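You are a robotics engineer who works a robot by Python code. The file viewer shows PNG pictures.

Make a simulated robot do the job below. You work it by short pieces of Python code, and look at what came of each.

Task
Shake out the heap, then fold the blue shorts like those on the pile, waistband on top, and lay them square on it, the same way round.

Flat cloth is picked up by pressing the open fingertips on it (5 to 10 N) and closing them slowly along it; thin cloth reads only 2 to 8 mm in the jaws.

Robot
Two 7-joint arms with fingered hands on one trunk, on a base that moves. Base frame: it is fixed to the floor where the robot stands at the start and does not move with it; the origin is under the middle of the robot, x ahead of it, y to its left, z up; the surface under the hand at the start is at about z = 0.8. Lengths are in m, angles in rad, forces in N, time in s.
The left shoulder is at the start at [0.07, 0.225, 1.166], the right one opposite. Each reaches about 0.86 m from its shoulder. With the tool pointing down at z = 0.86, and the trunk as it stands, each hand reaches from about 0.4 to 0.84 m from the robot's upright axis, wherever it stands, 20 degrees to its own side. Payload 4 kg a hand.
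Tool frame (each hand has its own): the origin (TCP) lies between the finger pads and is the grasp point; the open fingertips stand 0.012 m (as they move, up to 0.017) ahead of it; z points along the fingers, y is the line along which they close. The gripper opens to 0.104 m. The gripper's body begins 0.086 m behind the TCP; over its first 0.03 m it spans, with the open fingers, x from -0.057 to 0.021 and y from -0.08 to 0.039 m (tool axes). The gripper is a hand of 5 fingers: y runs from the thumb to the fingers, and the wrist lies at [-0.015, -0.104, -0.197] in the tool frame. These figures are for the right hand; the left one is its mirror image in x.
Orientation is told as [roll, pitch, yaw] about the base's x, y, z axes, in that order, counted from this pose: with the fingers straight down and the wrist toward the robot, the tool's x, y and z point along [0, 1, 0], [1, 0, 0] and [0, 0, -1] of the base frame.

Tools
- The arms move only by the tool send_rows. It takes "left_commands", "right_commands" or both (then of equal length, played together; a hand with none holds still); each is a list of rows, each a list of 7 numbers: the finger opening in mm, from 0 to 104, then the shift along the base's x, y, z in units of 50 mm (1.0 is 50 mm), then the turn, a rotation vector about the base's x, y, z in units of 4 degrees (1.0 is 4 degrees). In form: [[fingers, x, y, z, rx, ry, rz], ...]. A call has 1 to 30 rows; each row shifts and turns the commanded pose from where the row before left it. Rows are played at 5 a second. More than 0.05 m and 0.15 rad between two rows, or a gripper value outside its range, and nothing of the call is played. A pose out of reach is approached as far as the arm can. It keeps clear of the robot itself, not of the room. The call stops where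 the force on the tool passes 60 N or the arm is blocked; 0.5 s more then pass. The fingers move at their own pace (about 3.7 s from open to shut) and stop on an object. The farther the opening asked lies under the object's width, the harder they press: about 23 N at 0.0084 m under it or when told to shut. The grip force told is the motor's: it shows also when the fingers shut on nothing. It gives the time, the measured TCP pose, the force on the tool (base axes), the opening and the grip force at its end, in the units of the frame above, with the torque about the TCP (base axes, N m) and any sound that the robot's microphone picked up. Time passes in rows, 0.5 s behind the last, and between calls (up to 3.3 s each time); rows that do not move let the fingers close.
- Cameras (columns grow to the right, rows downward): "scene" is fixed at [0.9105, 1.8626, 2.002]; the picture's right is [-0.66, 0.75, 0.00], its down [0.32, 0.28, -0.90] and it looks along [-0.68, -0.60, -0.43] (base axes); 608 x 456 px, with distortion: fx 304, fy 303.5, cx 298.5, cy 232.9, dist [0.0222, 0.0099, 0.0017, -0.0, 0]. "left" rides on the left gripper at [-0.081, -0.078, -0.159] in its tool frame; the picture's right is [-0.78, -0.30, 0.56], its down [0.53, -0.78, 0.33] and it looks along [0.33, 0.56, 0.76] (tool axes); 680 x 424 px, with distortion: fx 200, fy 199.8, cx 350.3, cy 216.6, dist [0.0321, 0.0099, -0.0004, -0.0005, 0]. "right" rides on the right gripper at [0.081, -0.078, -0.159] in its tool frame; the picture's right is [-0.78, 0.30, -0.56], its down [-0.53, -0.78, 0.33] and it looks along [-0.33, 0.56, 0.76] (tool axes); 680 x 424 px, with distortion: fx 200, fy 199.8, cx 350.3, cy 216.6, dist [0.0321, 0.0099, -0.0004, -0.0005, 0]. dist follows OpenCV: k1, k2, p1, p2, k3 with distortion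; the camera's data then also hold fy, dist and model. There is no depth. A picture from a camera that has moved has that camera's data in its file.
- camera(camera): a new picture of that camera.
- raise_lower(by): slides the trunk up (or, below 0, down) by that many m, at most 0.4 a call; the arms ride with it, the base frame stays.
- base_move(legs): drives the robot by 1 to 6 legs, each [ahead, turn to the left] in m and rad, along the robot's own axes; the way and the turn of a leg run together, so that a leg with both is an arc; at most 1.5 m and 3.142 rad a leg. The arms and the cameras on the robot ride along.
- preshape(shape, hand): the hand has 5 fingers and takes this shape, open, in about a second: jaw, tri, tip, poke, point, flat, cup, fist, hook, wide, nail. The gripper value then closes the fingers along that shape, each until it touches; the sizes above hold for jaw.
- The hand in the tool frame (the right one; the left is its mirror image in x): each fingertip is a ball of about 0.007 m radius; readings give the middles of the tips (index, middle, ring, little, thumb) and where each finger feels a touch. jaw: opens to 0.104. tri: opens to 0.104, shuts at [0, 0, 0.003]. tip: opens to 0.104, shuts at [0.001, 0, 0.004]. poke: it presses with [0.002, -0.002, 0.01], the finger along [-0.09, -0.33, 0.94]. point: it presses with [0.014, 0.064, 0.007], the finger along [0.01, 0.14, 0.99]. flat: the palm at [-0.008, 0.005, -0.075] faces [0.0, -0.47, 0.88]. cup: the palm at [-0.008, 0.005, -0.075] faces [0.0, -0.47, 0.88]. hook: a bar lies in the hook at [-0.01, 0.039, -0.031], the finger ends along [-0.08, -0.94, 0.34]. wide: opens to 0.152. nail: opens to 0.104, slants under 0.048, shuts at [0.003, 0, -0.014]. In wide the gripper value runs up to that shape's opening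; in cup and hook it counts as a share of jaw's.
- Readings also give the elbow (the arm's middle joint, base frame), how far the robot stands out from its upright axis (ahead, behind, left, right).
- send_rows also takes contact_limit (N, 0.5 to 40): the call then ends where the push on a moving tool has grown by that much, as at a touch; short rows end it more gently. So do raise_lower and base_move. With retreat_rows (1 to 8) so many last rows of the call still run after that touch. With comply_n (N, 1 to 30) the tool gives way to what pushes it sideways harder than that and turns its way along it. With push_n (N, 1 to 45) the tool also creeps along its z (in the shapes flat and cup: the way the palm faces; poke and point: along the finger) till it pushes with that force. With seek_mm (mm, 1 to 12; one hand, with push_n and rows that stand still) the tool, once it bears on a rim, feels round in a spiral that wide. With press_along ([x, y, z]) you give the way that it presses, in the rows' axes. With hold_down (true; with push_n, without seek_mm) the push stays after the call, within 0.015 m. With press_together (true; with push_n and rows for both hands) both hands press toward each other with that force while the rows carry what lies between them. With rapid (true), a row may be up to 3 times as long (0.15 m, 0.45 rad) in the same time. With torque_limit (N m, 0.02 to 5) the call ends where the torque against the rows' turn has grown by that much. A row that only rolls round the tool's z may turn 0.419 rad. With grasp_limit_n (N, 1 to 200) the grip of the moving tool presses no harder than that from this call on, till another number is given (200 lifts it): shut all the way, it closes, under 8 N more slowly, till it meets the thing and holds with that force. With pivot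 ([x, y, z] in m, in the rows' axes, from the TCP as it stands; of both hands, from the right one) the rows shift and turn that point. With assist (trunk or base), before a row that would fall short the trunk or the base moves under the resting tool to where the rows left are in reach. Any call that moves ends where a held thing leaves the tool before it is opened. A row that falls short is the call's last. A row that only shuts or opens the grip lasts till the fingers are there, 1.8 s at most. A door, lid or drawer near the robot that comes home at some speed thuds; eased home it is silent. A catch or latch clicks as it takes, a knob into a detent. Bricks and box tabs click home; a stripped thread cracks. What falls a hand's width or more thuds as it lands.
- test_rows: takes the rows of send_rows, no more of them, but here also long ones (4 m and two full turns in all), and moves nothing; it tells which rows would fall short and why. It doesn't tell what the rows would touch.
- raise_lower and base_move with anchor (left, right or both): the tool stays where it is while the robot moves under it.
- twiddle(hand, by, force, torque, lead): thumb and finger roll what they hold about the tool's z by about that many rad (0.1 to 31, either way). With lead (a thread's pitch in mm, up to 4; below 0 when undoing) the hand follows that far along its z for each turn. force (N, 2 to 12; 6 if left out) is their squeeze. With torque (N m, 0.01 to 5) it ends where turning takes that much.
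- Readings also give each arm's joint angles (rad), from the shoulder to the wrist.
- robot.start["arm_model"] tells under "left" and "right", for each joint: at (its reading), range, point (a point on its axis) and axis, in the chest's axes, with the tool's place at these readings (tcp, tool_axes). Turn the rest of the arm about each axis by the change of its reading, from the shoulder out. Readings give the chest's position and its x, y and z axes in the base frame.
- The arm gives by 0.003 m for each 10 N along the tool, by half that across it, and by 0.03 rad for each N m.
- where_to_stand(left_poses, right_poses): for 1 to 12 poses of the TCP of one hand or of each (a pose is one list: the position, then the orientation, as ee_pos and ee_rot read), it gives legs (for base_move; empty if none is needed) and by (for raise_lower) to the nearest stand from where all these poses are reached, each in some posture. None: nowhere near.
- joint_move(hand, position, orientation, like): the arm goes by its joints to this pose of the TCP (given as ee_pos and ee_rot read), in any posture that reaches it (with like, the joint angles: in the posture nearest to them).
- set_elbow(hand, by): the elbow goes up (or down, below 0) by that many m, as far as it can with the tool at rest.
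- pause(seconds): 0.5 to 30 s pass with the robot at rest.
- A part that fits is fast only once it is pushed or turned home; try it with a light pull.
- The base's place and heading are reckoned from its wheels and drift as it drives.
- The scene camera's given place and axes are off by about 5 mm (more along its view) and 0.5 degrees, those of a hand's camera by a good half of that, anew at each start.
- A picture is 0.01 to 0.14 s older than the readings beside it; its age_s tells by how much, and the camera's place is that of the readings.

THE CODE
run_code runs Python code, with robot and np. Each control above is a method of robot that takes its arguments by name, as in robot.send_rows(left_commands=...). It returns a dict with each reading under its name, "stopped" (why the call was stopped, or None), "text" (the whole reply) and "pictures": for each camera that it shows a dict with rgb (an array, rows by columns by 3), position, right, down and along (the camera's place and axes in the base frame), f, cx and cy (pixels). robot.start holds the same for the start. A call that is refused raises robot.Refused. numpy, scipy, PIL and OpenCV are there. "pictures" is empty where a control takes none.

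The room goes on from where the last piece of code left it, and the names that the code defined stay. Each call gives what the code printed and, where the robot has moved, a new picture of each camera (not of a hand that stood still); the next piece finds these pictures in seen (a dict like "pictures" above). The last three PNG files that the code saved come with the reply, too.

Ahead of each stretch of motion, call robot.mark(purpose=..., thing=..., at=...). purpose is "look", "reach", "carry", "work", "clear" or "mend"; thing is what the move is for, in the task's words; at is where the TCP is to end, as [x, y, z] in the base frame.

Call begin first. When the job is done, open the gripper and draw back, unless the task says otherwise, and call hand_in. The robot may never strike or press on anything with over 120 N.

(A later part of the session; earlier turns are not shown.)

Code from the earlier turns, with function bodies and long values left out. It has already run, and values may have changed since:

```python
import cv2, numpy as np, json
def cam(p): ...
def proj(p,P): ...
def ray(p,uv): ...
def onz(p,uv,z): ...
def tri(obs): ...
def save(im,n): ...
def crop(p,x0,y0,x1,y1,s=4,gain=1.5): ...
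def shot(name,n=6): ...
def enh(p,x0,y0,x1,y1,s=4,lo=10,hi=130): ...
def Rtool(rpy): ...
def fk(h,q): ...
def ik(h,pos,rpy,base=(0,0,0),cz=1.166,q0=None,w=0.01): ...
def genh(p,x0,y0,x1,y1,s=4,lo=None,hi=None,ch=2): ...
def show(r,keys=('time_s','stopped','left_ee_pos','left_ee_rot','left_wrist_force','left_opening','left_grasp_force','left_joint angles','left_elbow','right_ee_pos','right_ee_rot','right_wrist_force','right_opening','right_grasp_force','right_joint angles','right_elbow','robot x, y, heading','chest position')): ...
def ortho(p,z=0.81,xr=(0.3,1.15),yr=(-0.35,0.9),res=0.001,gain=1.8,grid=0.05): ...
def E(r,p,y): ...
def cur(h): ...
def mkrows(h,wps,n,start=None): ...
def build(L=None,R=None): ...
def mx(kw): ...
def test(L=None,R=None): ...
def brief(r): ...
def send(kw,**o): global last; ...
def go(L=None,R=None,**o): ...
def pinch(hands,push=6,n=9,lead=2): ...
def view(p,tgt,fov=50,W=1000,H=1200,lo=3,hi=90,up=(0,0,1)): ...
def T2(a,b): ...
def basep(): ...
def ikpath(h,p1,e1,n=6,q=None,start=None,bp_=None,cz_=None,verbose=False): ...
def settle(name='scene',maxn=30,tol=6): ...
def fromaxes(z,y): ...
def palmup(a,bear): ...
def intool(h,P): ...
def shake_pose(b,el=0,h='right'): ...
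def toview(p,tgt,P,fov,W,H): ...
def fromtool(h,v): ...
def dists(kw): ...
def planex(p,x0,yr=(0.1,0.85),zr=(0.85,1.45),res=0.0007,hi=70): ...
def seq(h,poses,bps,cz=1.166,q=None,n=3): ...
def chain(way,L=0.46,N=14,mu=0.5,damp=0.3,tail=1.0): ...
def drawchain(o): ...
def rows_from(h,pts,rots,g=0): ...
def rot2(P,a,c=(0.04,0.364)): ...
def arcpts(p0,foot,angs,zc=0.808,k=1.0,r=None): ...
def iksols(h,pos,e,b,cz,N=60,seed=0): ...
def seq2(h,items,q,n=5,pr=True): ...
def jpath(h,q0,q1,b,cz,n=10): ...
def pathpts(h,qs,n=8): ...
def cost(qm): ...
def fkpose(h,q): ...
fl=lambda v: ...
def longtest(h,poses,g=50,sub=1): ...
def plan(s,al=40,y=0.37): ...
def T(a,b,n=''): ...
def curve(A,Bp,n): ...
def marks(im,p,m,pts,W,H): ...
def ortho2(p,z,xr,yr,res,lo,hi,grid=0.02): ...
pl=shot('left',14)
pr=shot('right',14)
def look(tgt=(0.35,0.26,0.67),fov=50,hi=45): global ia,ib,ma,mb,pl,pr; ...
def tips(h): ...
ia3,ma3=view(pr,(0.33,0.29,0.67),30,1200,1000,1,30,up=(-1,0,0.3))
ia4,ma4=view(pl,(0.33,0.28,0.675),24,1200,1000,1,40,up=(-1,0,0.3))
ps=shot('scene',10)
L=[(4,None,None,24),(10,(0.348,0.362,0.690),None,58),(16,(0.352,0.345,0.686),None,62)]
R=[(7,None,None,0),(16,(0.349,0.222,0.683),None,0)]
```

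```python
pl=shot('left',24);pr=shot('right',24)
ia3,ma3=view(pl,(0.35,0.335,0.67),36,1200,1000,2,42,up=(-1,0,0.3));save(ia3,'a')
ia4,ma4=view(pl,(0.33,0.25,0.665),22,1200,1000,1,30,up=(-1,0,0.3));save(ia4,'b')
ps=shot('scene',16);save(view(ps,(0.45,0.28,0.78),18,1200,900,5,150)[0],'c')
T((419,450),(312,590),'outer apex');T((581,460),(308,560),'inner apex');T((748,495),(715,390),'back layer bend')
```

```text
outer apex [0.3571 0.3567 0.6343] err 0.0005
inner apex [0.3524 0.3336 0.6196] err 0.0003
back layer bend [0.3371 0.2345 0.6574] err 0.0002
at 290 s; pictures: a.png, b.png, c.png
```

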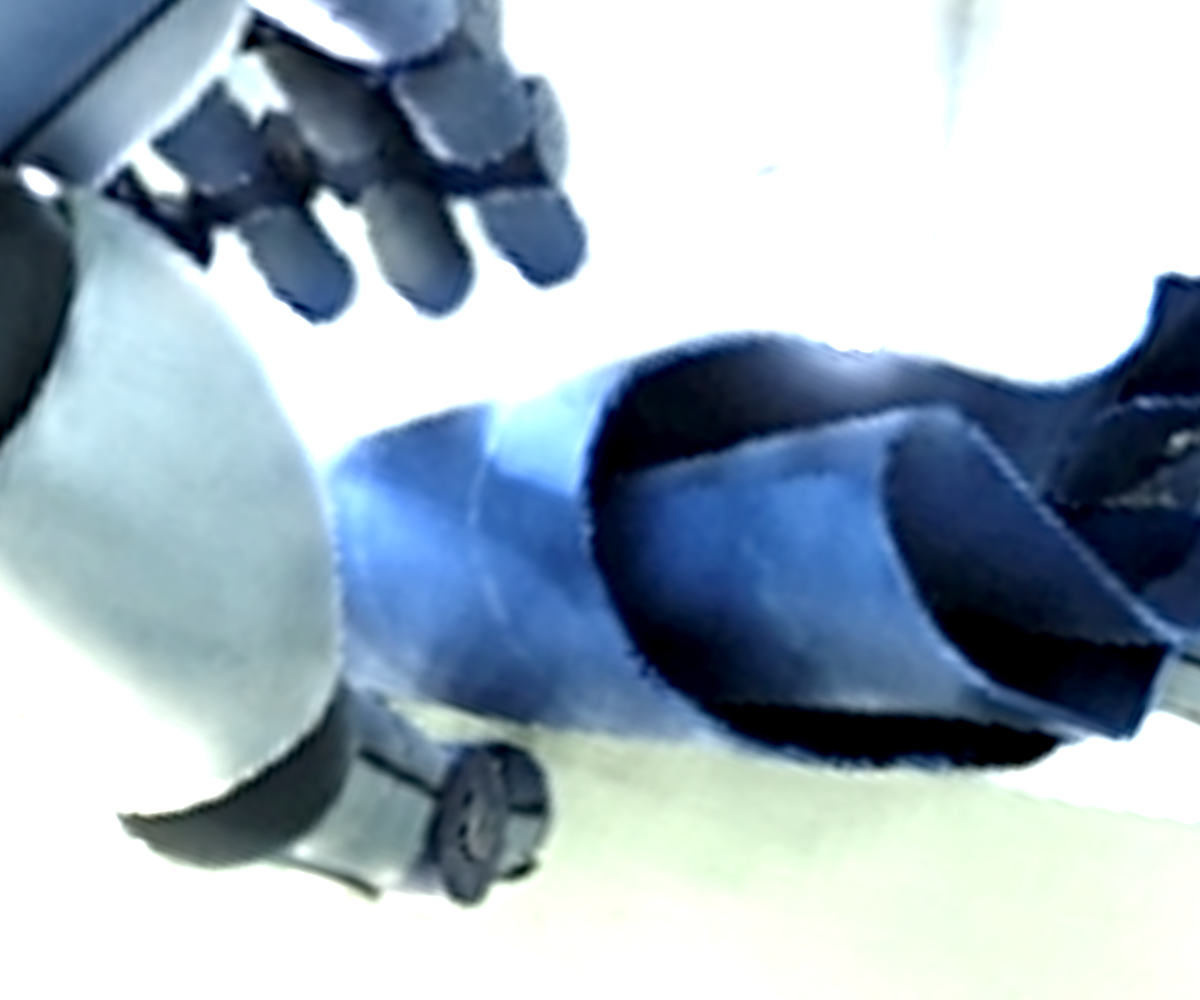

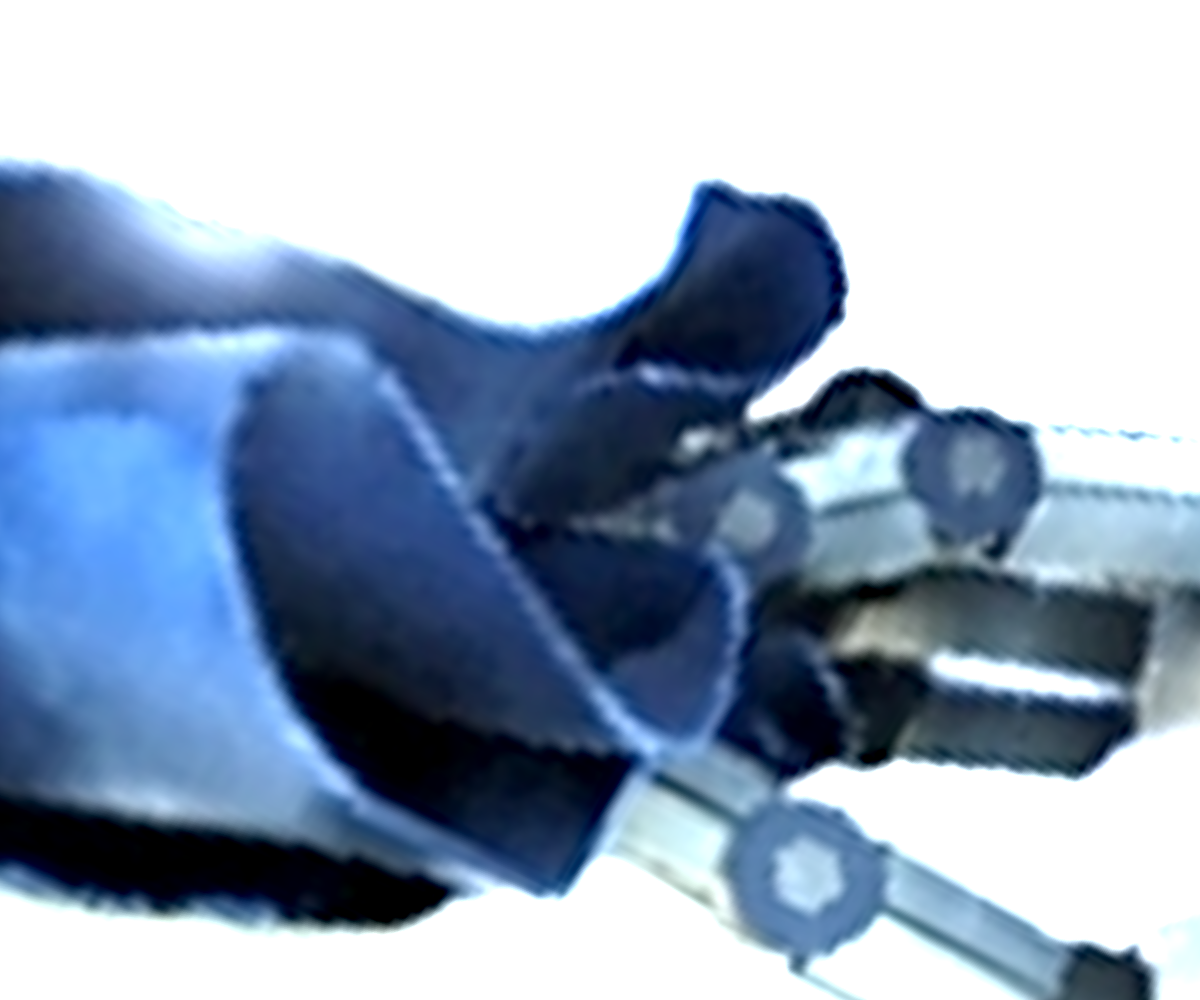

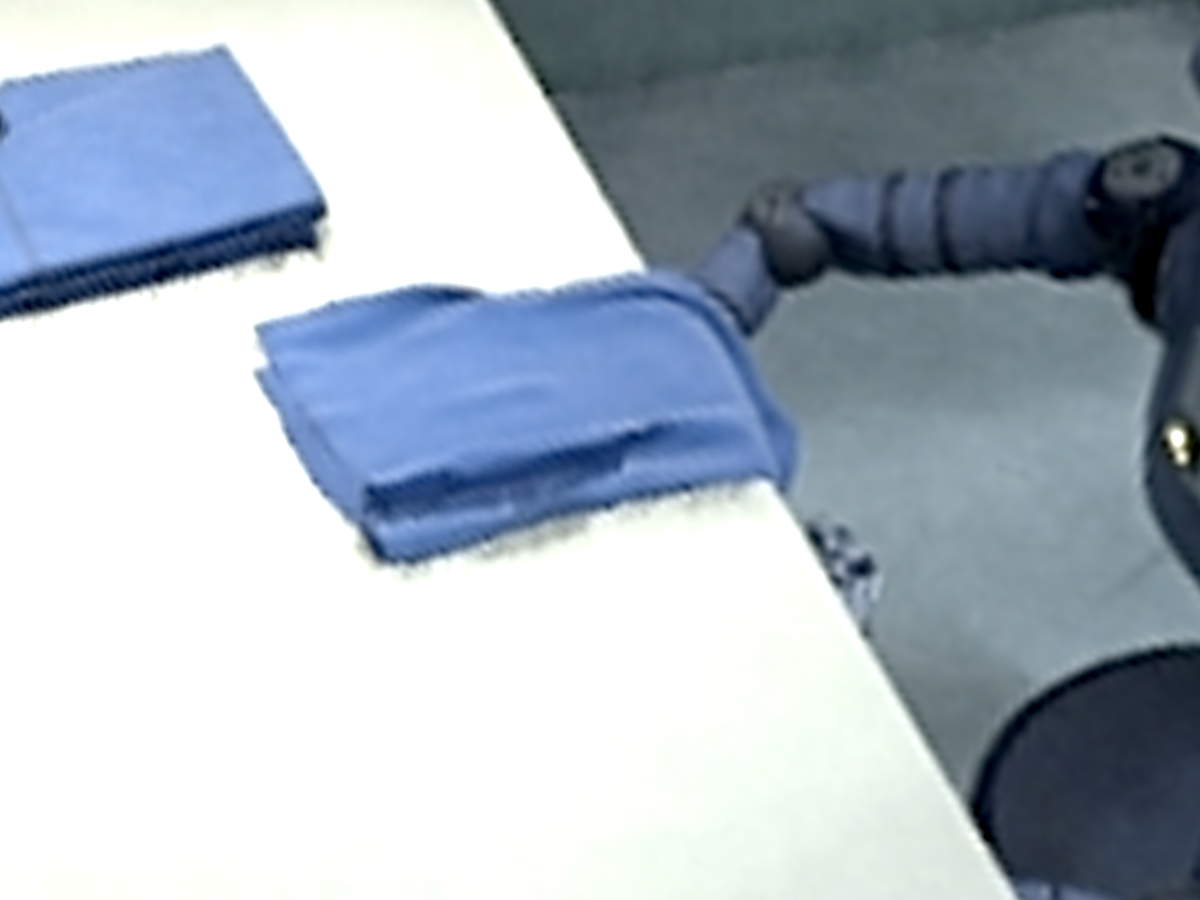

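```python
ia,ma=view(pl,(0.35,0.28,0.67),62,1200,1000,1,45,up=(-1,0,0.3));ib,mb=view(pr,(0.35,0.28,0.67),62,1200,1000,1,45,up=(-1,0,0.3))
T((783,520),(920,412),'bottom corner')
ib4,mb4=view(pr,(0.345,0.225,0.67),30,1200,1000,1,30,up=(-1,0,0.3));save(ib4,'a')
for z in (0.634,0.645,0.655,0.665,0.675):
    print(z,'R',np.round(onz(pr,mb([(312,590),(340,640),(400,659),(480,652),(560,630),(630,603),(700,535),(760,470),(800,420),(850,400),(915,420)]),z)[:,:2],3).tolist())
    print(z,'L',np.round(onz(pl,ma([(419,450),(440,520),(490,575),(560,594),(640,596),(660,585)]),z)[:,:2],3).tolist())
```

```text
bottom corner [0.3449 0.199  0.6694] err 0.0077
0.634 R [[0.357, 0.356], [0.372, 0.347], [0.38, 0.323], [0.382, 0.294], [0.381, 0.269], [0.378, 0.25], [0.369, 0.231], [0.36, 0.217], [0.354, 0.208], [0.354, 0.198], [0.36, 0.189]]
0.634 L [[0.358, 0.357], [0.368, 0.35], [0.376, 0.337], [0.376, 0.319], [0.373, 0.296], [0.37, 0.291]]
0.645 R [[0.354, 0.374], [0.371, 0.363], [0.38, 0.337], [0.382, 0.306], [0.38, 0.279], [0.378, 0.258], [0.368, 0.238], [0.359, 0.222], [0.352, 0.212], [0.351, 0.202], [0.358, 0.193]]
0.645 L [[0.356, 0.35], [0.367, 0.343], [0.375, 0.328], [0.376, 0.309], [0.373, 0.284], [0.369, 0.278]]
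0.655 R [[0.353, 0.389], [0.37, 0.378], [0.379, 0.35], [0.382, 0.317], [0.38, 0.288], [0.377, 0.266], [0.367, 0.244], [0.357, 0.227], [0.35, 0.216], [0.349, 0.206], [0.356, 0.195]]
0.655 L [[0.354, 0.345], [0.367, 0.336], [0.375, 0.321], [0.376, 0.3], [0.373, 0.274], [0.369, 0.267]]
0.665 R [[0.351, 0.405], [0.369, 0.393], [0.379, 0.363], [0.382, 0.328], [0.38, 0.297], [0.377, 0.273], [0.366, 0.25], [0.355, 0.232], [0.348, 0.221], [0.347, 0.21], [0.355, 0.198]]
0.665 L [[0.353, 0.339], [0.366, 0.33], [0.375, 0.313], [0.376, 0.291], [0.372, 0.263], [0.368, 0.256]]
0.675 R [[0.349, 0.421], [0.369, 0.408], [0.379, 0.377], [0.382, 0.339], [0.38, 0.306], [0.377, 0.281], [0.365, 0.256], [0.354, 0.237], [0.345, 0.225], [0.345, 0.213], [0.353, 0.201]]
0.675 L [[0.351, 0.333], [0.365, 0.323], [0.375, 0.306], [0.376, 0.282], [0.372, 0.252], [0.368, 0.245]]
at 290 s; pictures: a.png
```

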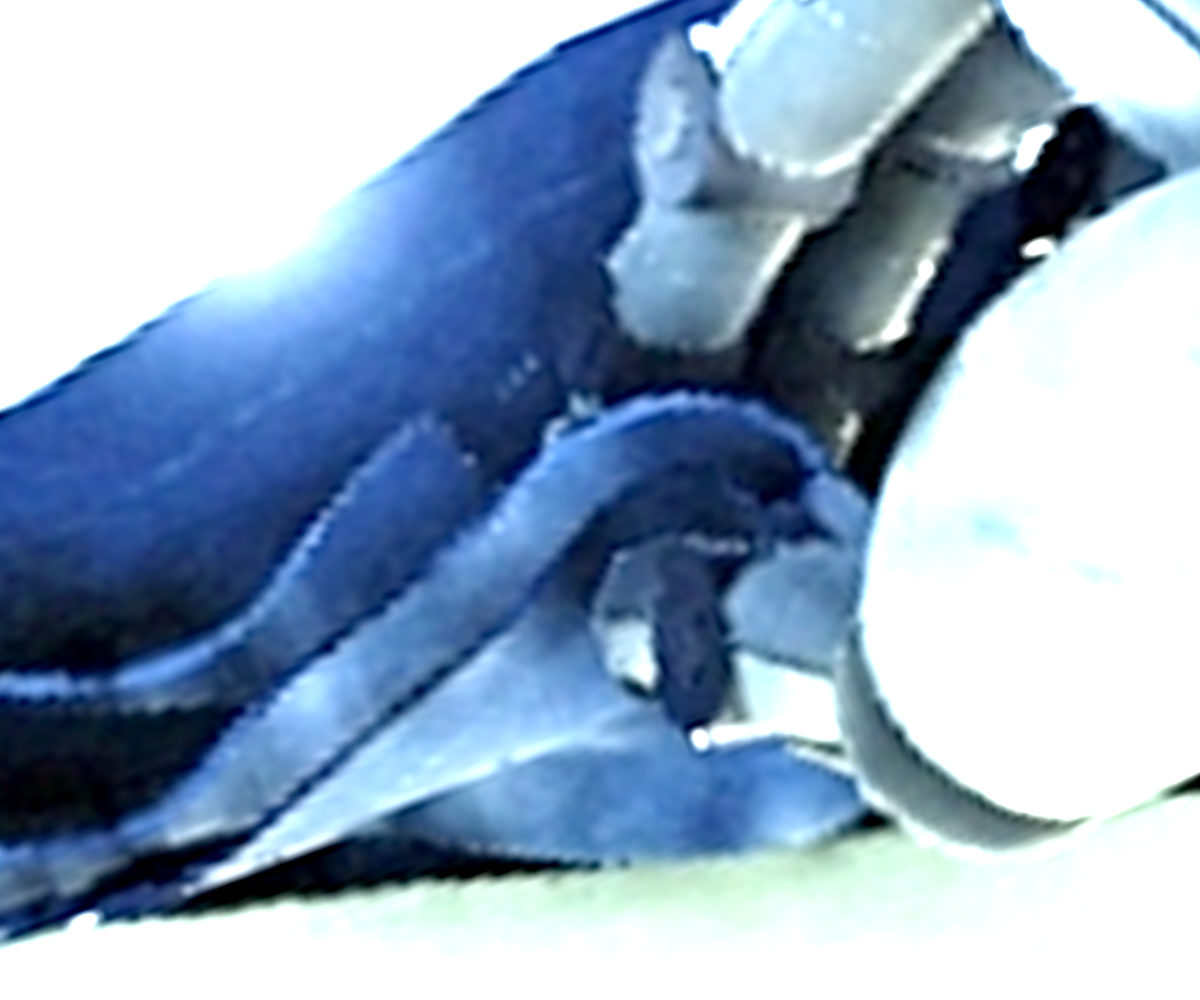

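```python
robot.mark(purpose='reach',thing='waistband of the blue shorts, centre fold',at=[0.353,0.326,0.662])
L=[(5,(0.353,0.326,0.662),E(-55,-168,0),58),(16,None,None,0),(18,None,None,0)]
go(L,None);look((0.35,0.28,0.66),62);print(tips('left'))
```

```text
t 295.2 stopped None
left [0.3531, 0.3261, 0.6622] [ 124.8  -12.2 -179.9] F [0.5, -1.8, -1.3] open 0.0089 grip 23.4 q [0.648, 0.213, -0.567, 1.234, -0.447, 1.653, 0.023] elb [0.15, 0.621, 0.517]
right [0.3485, 0.222, 0.6834] [-130.   -14.7 -179.8] F [-4.5, -4.1, -1.3] open 0.0046 grip 23.0 q [1.182, 0.731, -1.641, 1.321, -2.684, -1.815, 2.611] elb [0.181, -0.094, 0.667]
   left joints allow a turn about the tool's z of: [5.585, -6.109]
[[0.339 0.319 0.661]
 [0.344 0.33  0.675]
 [0.349 0.341 0.687]
 [0.349 0.36  0.692]
 [0.354 0.325 0.66 ]]
at 295 s; pictures: scene, left, a.png, b.png
```

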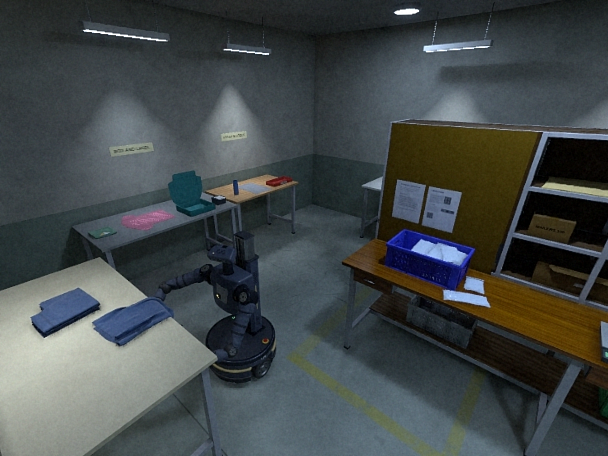

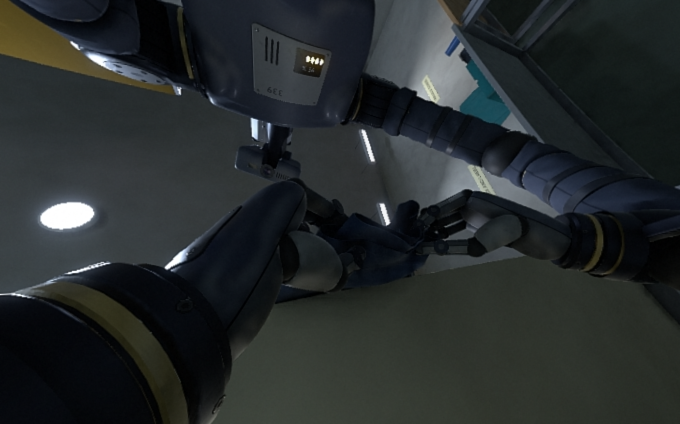

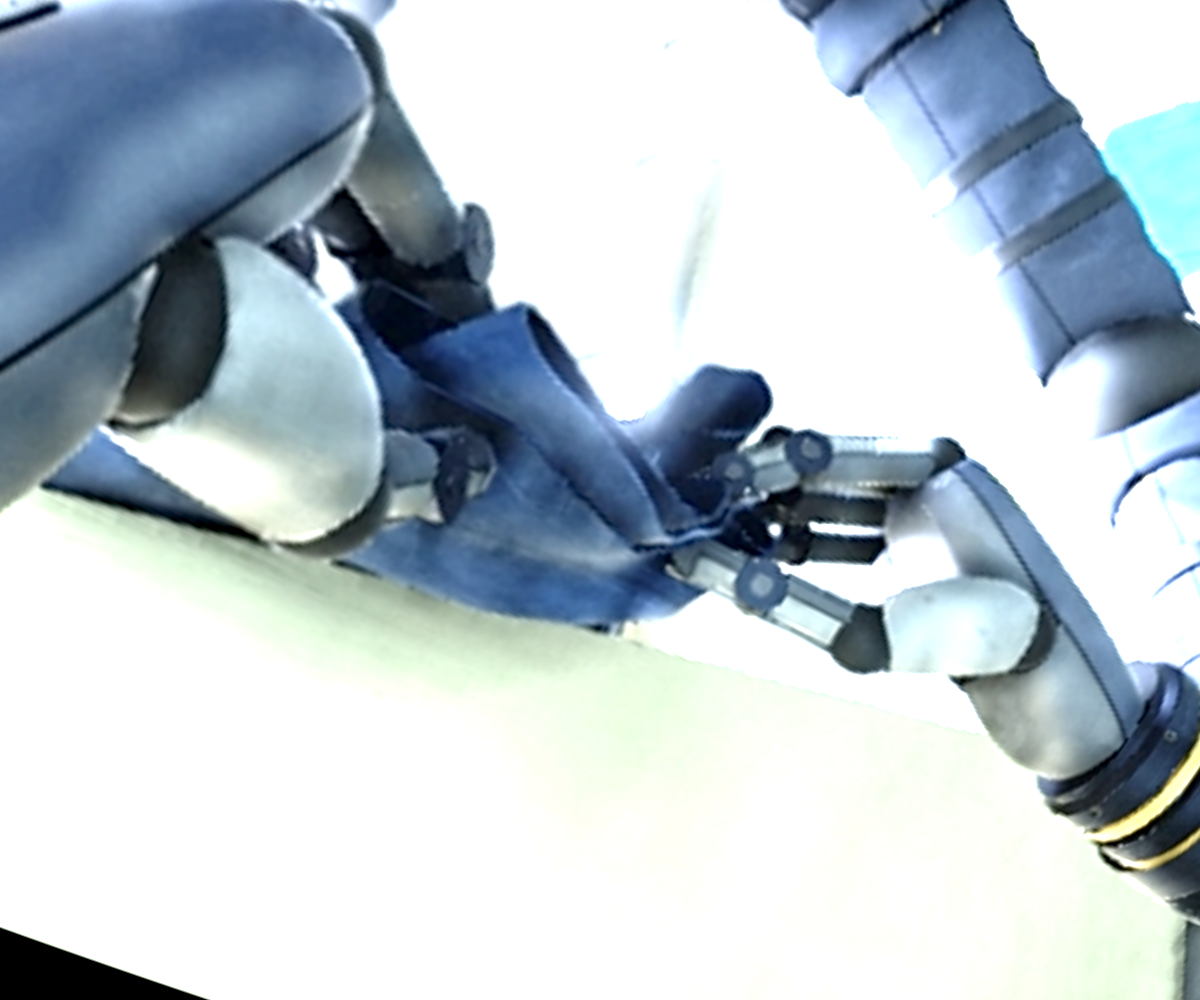

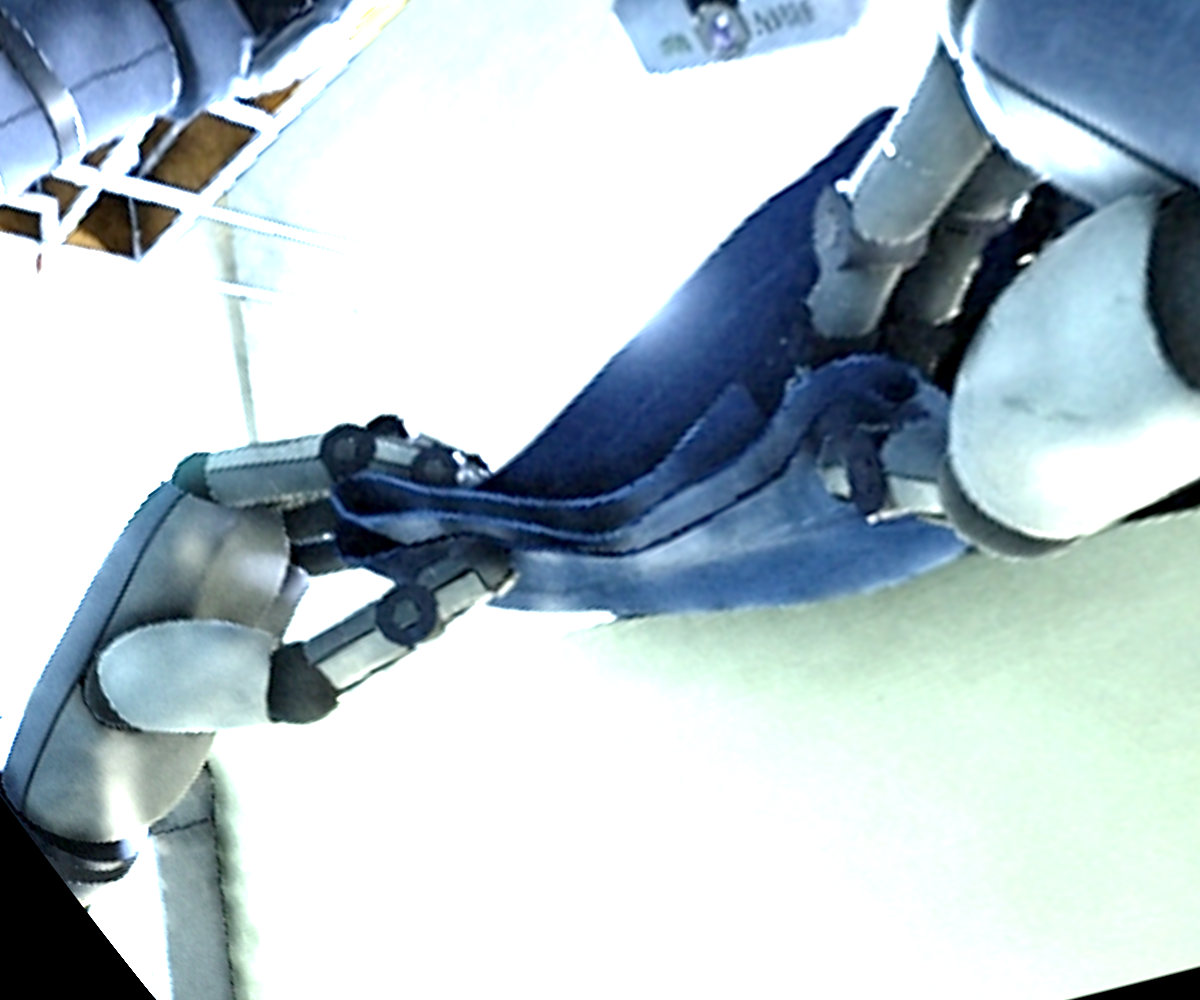

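```python
robot.mark(purpose='reach',thing='waistband of the blue shorts, outer corners',at=[0.33,0.255,0.69])
L=[(6,None,None,0),(17,(0.335,0.372,0.70),E(-55,-160,0),0)]
R=[(6,None,None,32),(12,(0.345,0.185,0.648),None,62),(17,(0.325,0.175,0.645),E(52,-162,0),88)]
kw=build(L,R);t=robot.test_rows(**kw)['text'];print(t)
if t.startswith('every'): send(kw)
look((0.34,0.28,0.67),56)
save(np.vstack([ortho2(pl,0.665,(0.26,0.42),(0.13,0.43),0.00025,1,50),ortho2(pr,0.665,(0.26,0.42),(0.13,0.43),0.00025,1,50)]),'c')
```

```text
every row is in reach
left fingertips at the last pose, as now bent (base frame): [[0.321, 0.365, 0.701], [0.327, 0.376, 0.714], [0.335, 0.388, 0.725], [0.335, 0.407, 0.73], [0.336, 0.371, 0.697]]
right fingertips at the last pose, as now bent (base frame): [[0.314, 0.183, 0.645], [0.318, 0.171, 0.659], [0.328, 0.158, 0.666], [0.328, 0.139, 0.671], [0.33, 0.176, 0.643]]
t 300.0 stopped None
left [0.3353, 0.3726, 0.6997] [ 125.2  -20.2 -179.9] F [0.2, -4.5, -3.8] open 0.0073 grip 23.0 q [0.55, 0.346, -0.499, 1.485, -0.326, 1.492, 0.199] elb [0.119, 0.664, 0.508]
right [0.3249, 0.1747, 0.6449] [-128.1  -18.3  180. ] F [-2.3, -5.8, 2.9] open 0.0904 grip 0.2 q [1.115, 0.838, -1.681, 1.34, -2.709, -1.897, 2.62] elb [0.152, -0.121, 0.66]
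   left joints allow a turn about the tool's z of: [5.76, -5.934]
   right joints allow a turn about the tool's z of: [0.524, -5.76]
at 300 s; pictures: scene, right, left, a.png, b.png, c.png
```

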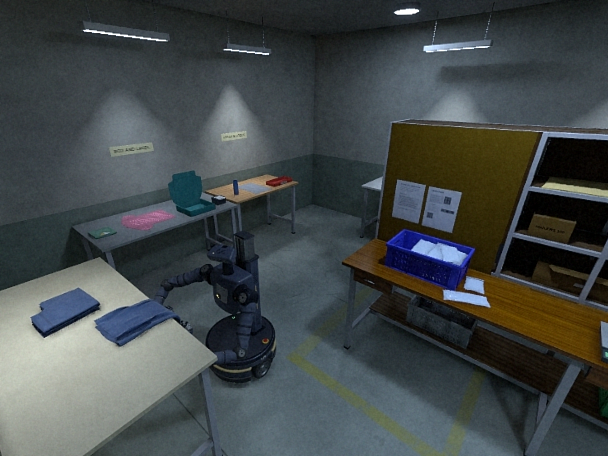

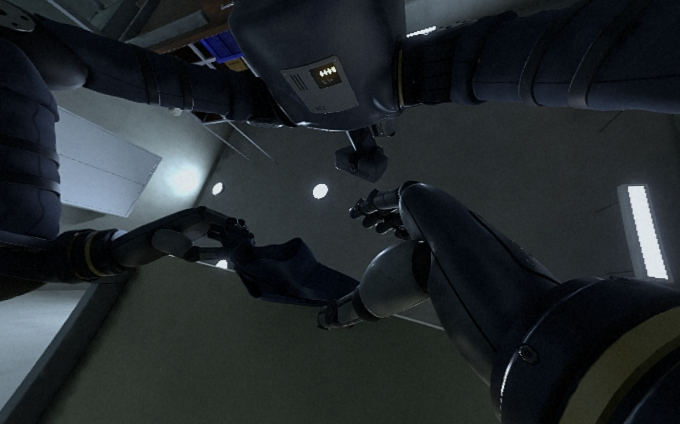

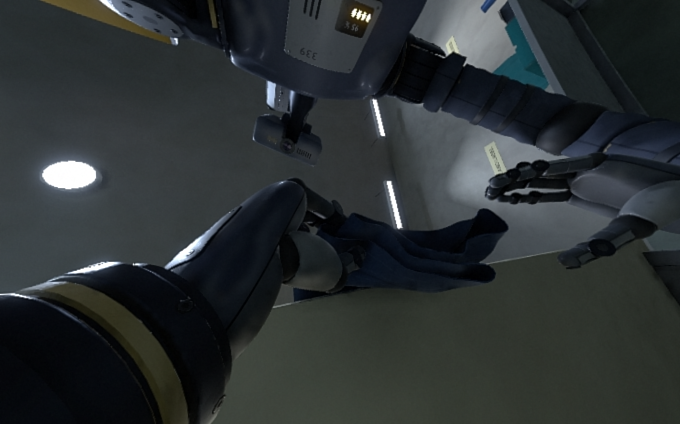

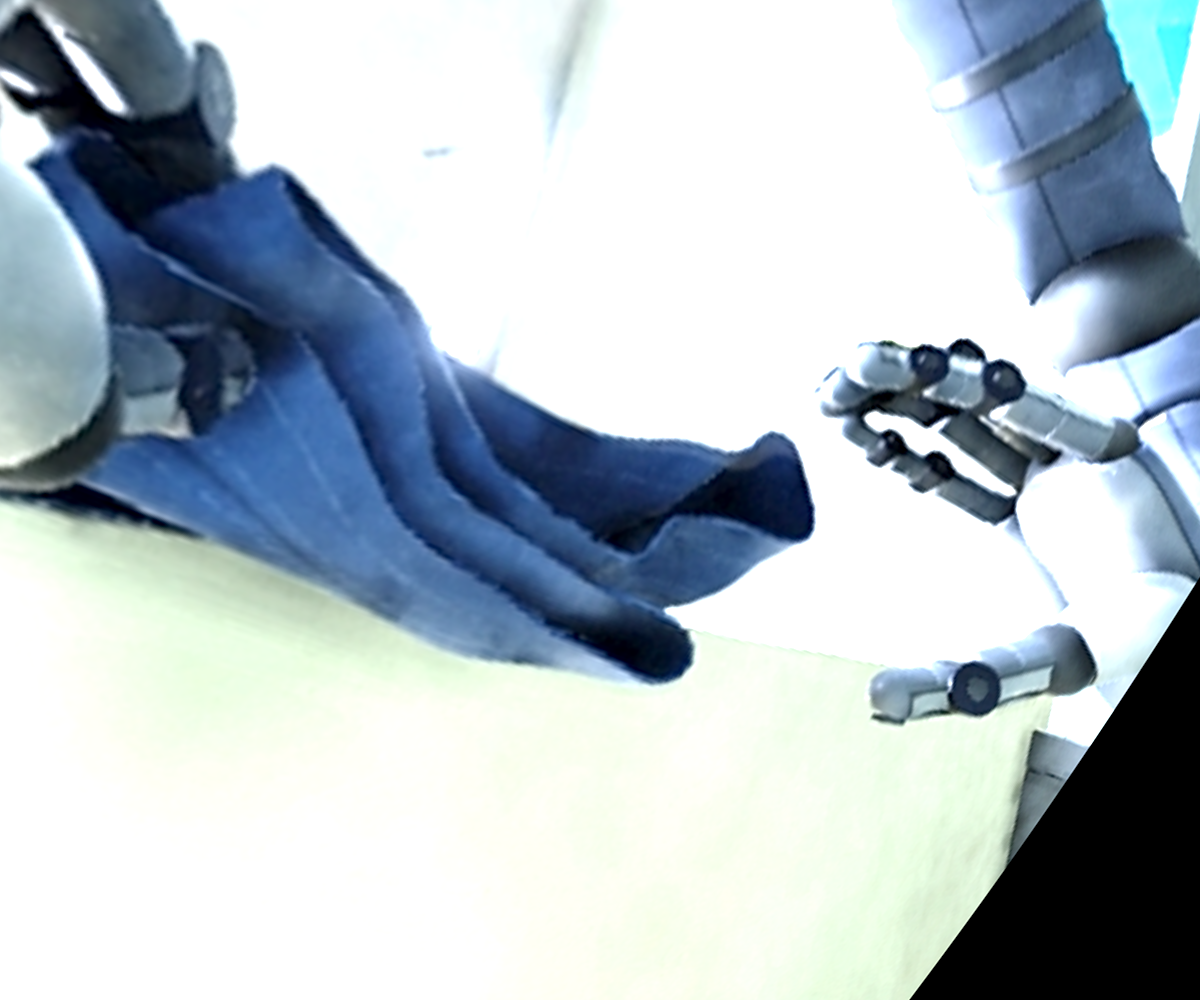

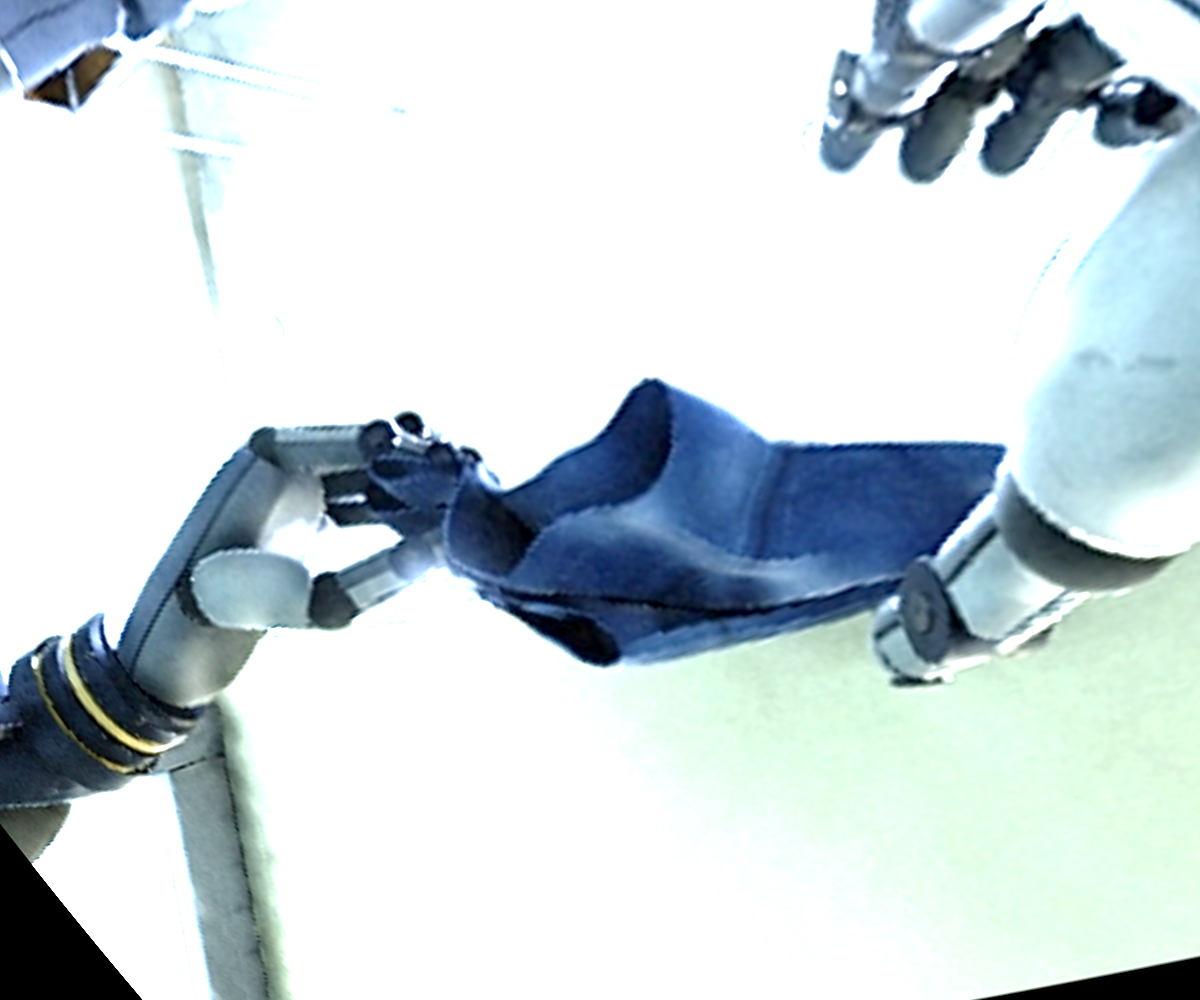

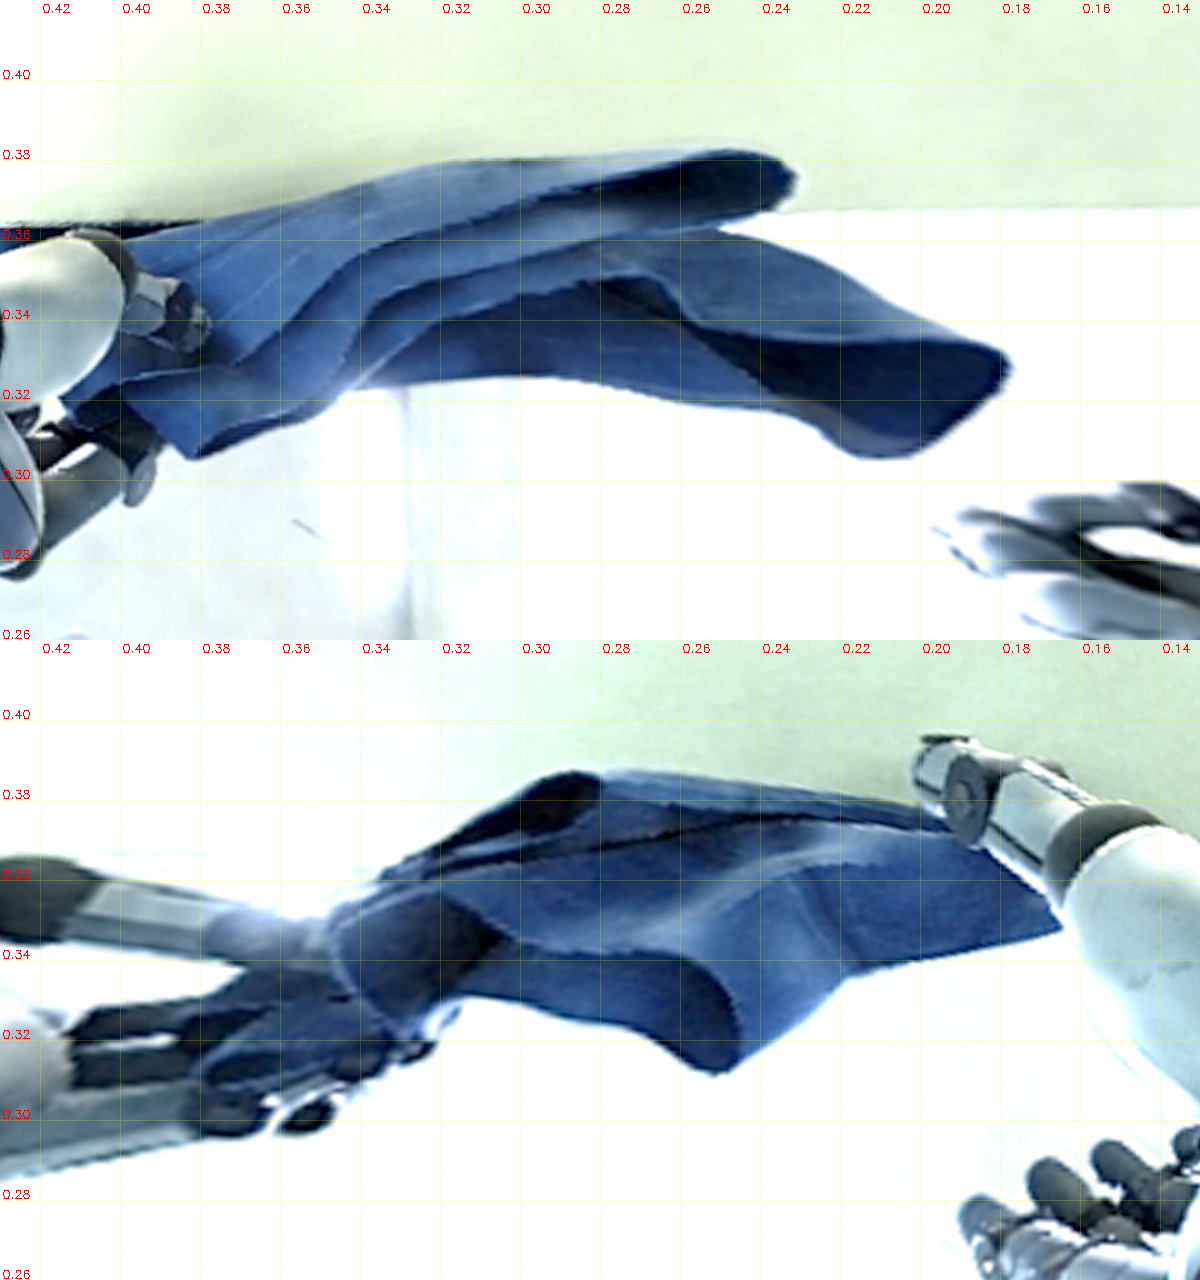

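```python
A=T((775,432),(652,379),'top front');Bc=T((813,520),(665,460),'top tip');C=T((693,655),(618,650),'bottom tip');T((660,684),(605,666),'bottom back')
T((635,558),(510,578),'top back layer kink');T((275,168),(370,465),'inner apex');T((75,133),(368,495),'outer apex')
P0=cur('left')[0];print('dist from left pinch',np.linalg.norm(A-P0),np.linalg.norm(Bc-P0),np.linalg.norm(C-P0))
ps=shot('scene',10);save(view(ps,(0.45,0.28,0.78),18,1200,900,5,170)[0],'c')
```

```text
top front [0.3126 0.239  0.651 ] err 0.0019
top tip [0.3334 0.2306 0.6388] err 0.0021
bottom tip [0.3753 0.2616 0.6453] err 0.0041
bottom back [0.3815 0.2695 0.6477] err 0.0023
top back layer kink [0.3544 0.2955 0.6439] err 0.0023
inner apex [0.3074 0.3825 0.6662] err 0.0021
outer apex [0.3142 0.4067 0.6794] err 0.0038
dist from left pinch 0.14401246943538845 0.15451253810787746 0.12991567893967254
at 300 s; pictures: c.png
```

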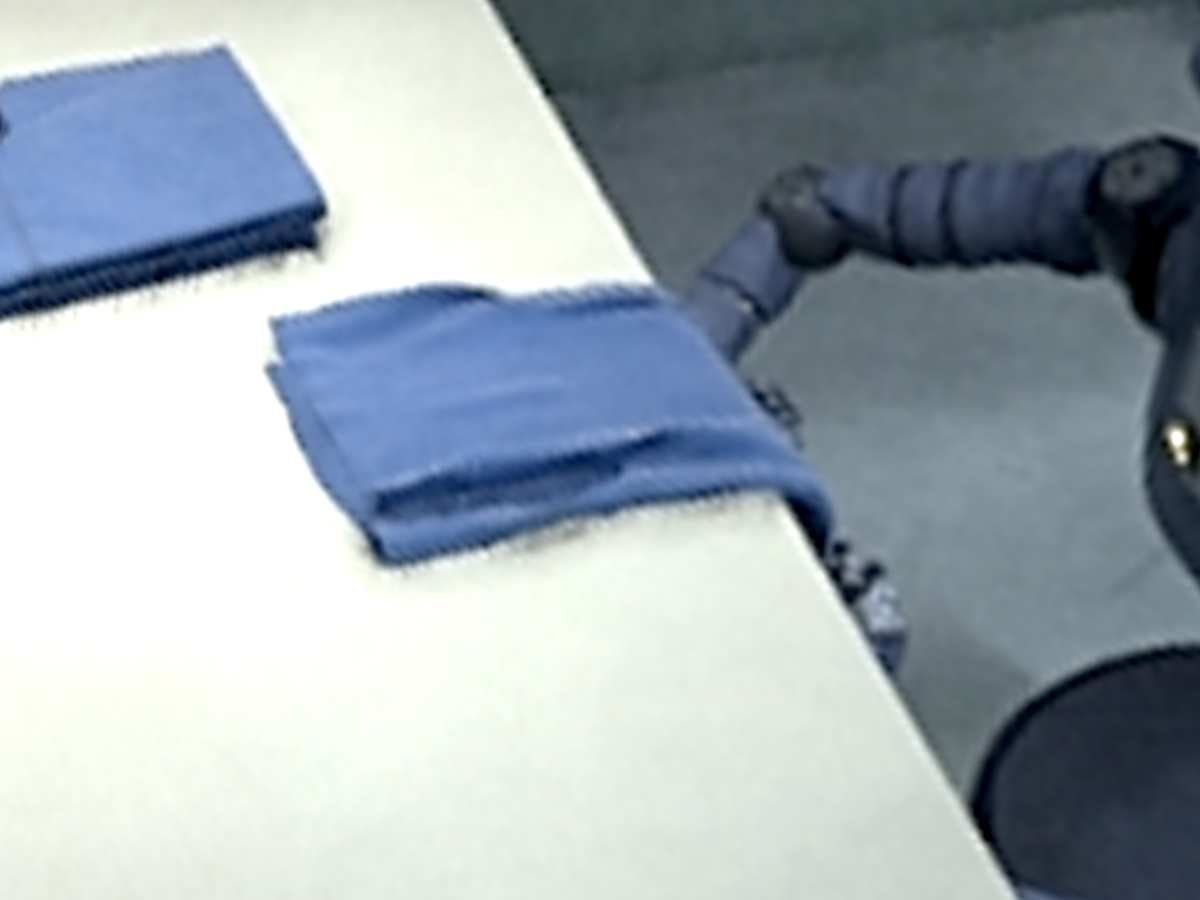

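```python
eR=E(55,-164,0);PR=np.array([0.350,0.279,0.671])
R=[(4,(0.342,0.205,0.655),eR,100),(10,PR,eR,96),(26,None,None,0),(28,None,None,0)]
kw=build(None,R);t=robot.test_rows(**kw)['text'];print(t)
if t.startswith('every'):
    robot.mark(purpose='reach',thing='waistband of the blue shorts, outer corners',at=fl(PR))
    send(kw)
look((0.345,0.30,0.675),56);print(tips('right'))
```

```text
every row is in reach
right fingertips at the last pose, as now bent (base frame): [[0.301, 0.285, 0.683], [0.305, 0.276, 0.696], [0.308, 0.263, 0.708], [0.311, 0.242, 0.709], [0.401, 0.281, 0.659]]
t 308.5 stopped None
left [0.3353, 0.3724, 0.6996] [ 125.3  -20.1 -180. ] F [-0.7, -3.8, -4.0] open 0.0073 grip 23.1 q [0.55, 0.346, -0.499, 1.484, -0.326, 1.494, 0.197] elb [0.119, 0.664, 0.508]
right [0.3503, 0.2787, 0.6716] [-125.2  -15.8  180. ] F [-3.6, -8.5, 0.6] open 0.0089 grip 23.4 q [1.258, 0.635, -1.766, 1.323, -2.658, -1.717, 2.569] elb [0.2041, -0.069, 0.677]
   right joints allow a turn about the tool's z of: [0.698, -5.76]
[[0.335 0.285 0.673]
 [0.342 0.274 0.686]
 [0.349 0.263 0.695]
 [0.349 0.245 0.701]
 [0.352 0.28  0.67 ]]
at 308 s; pictures: scene, right, a.png, b.png
```

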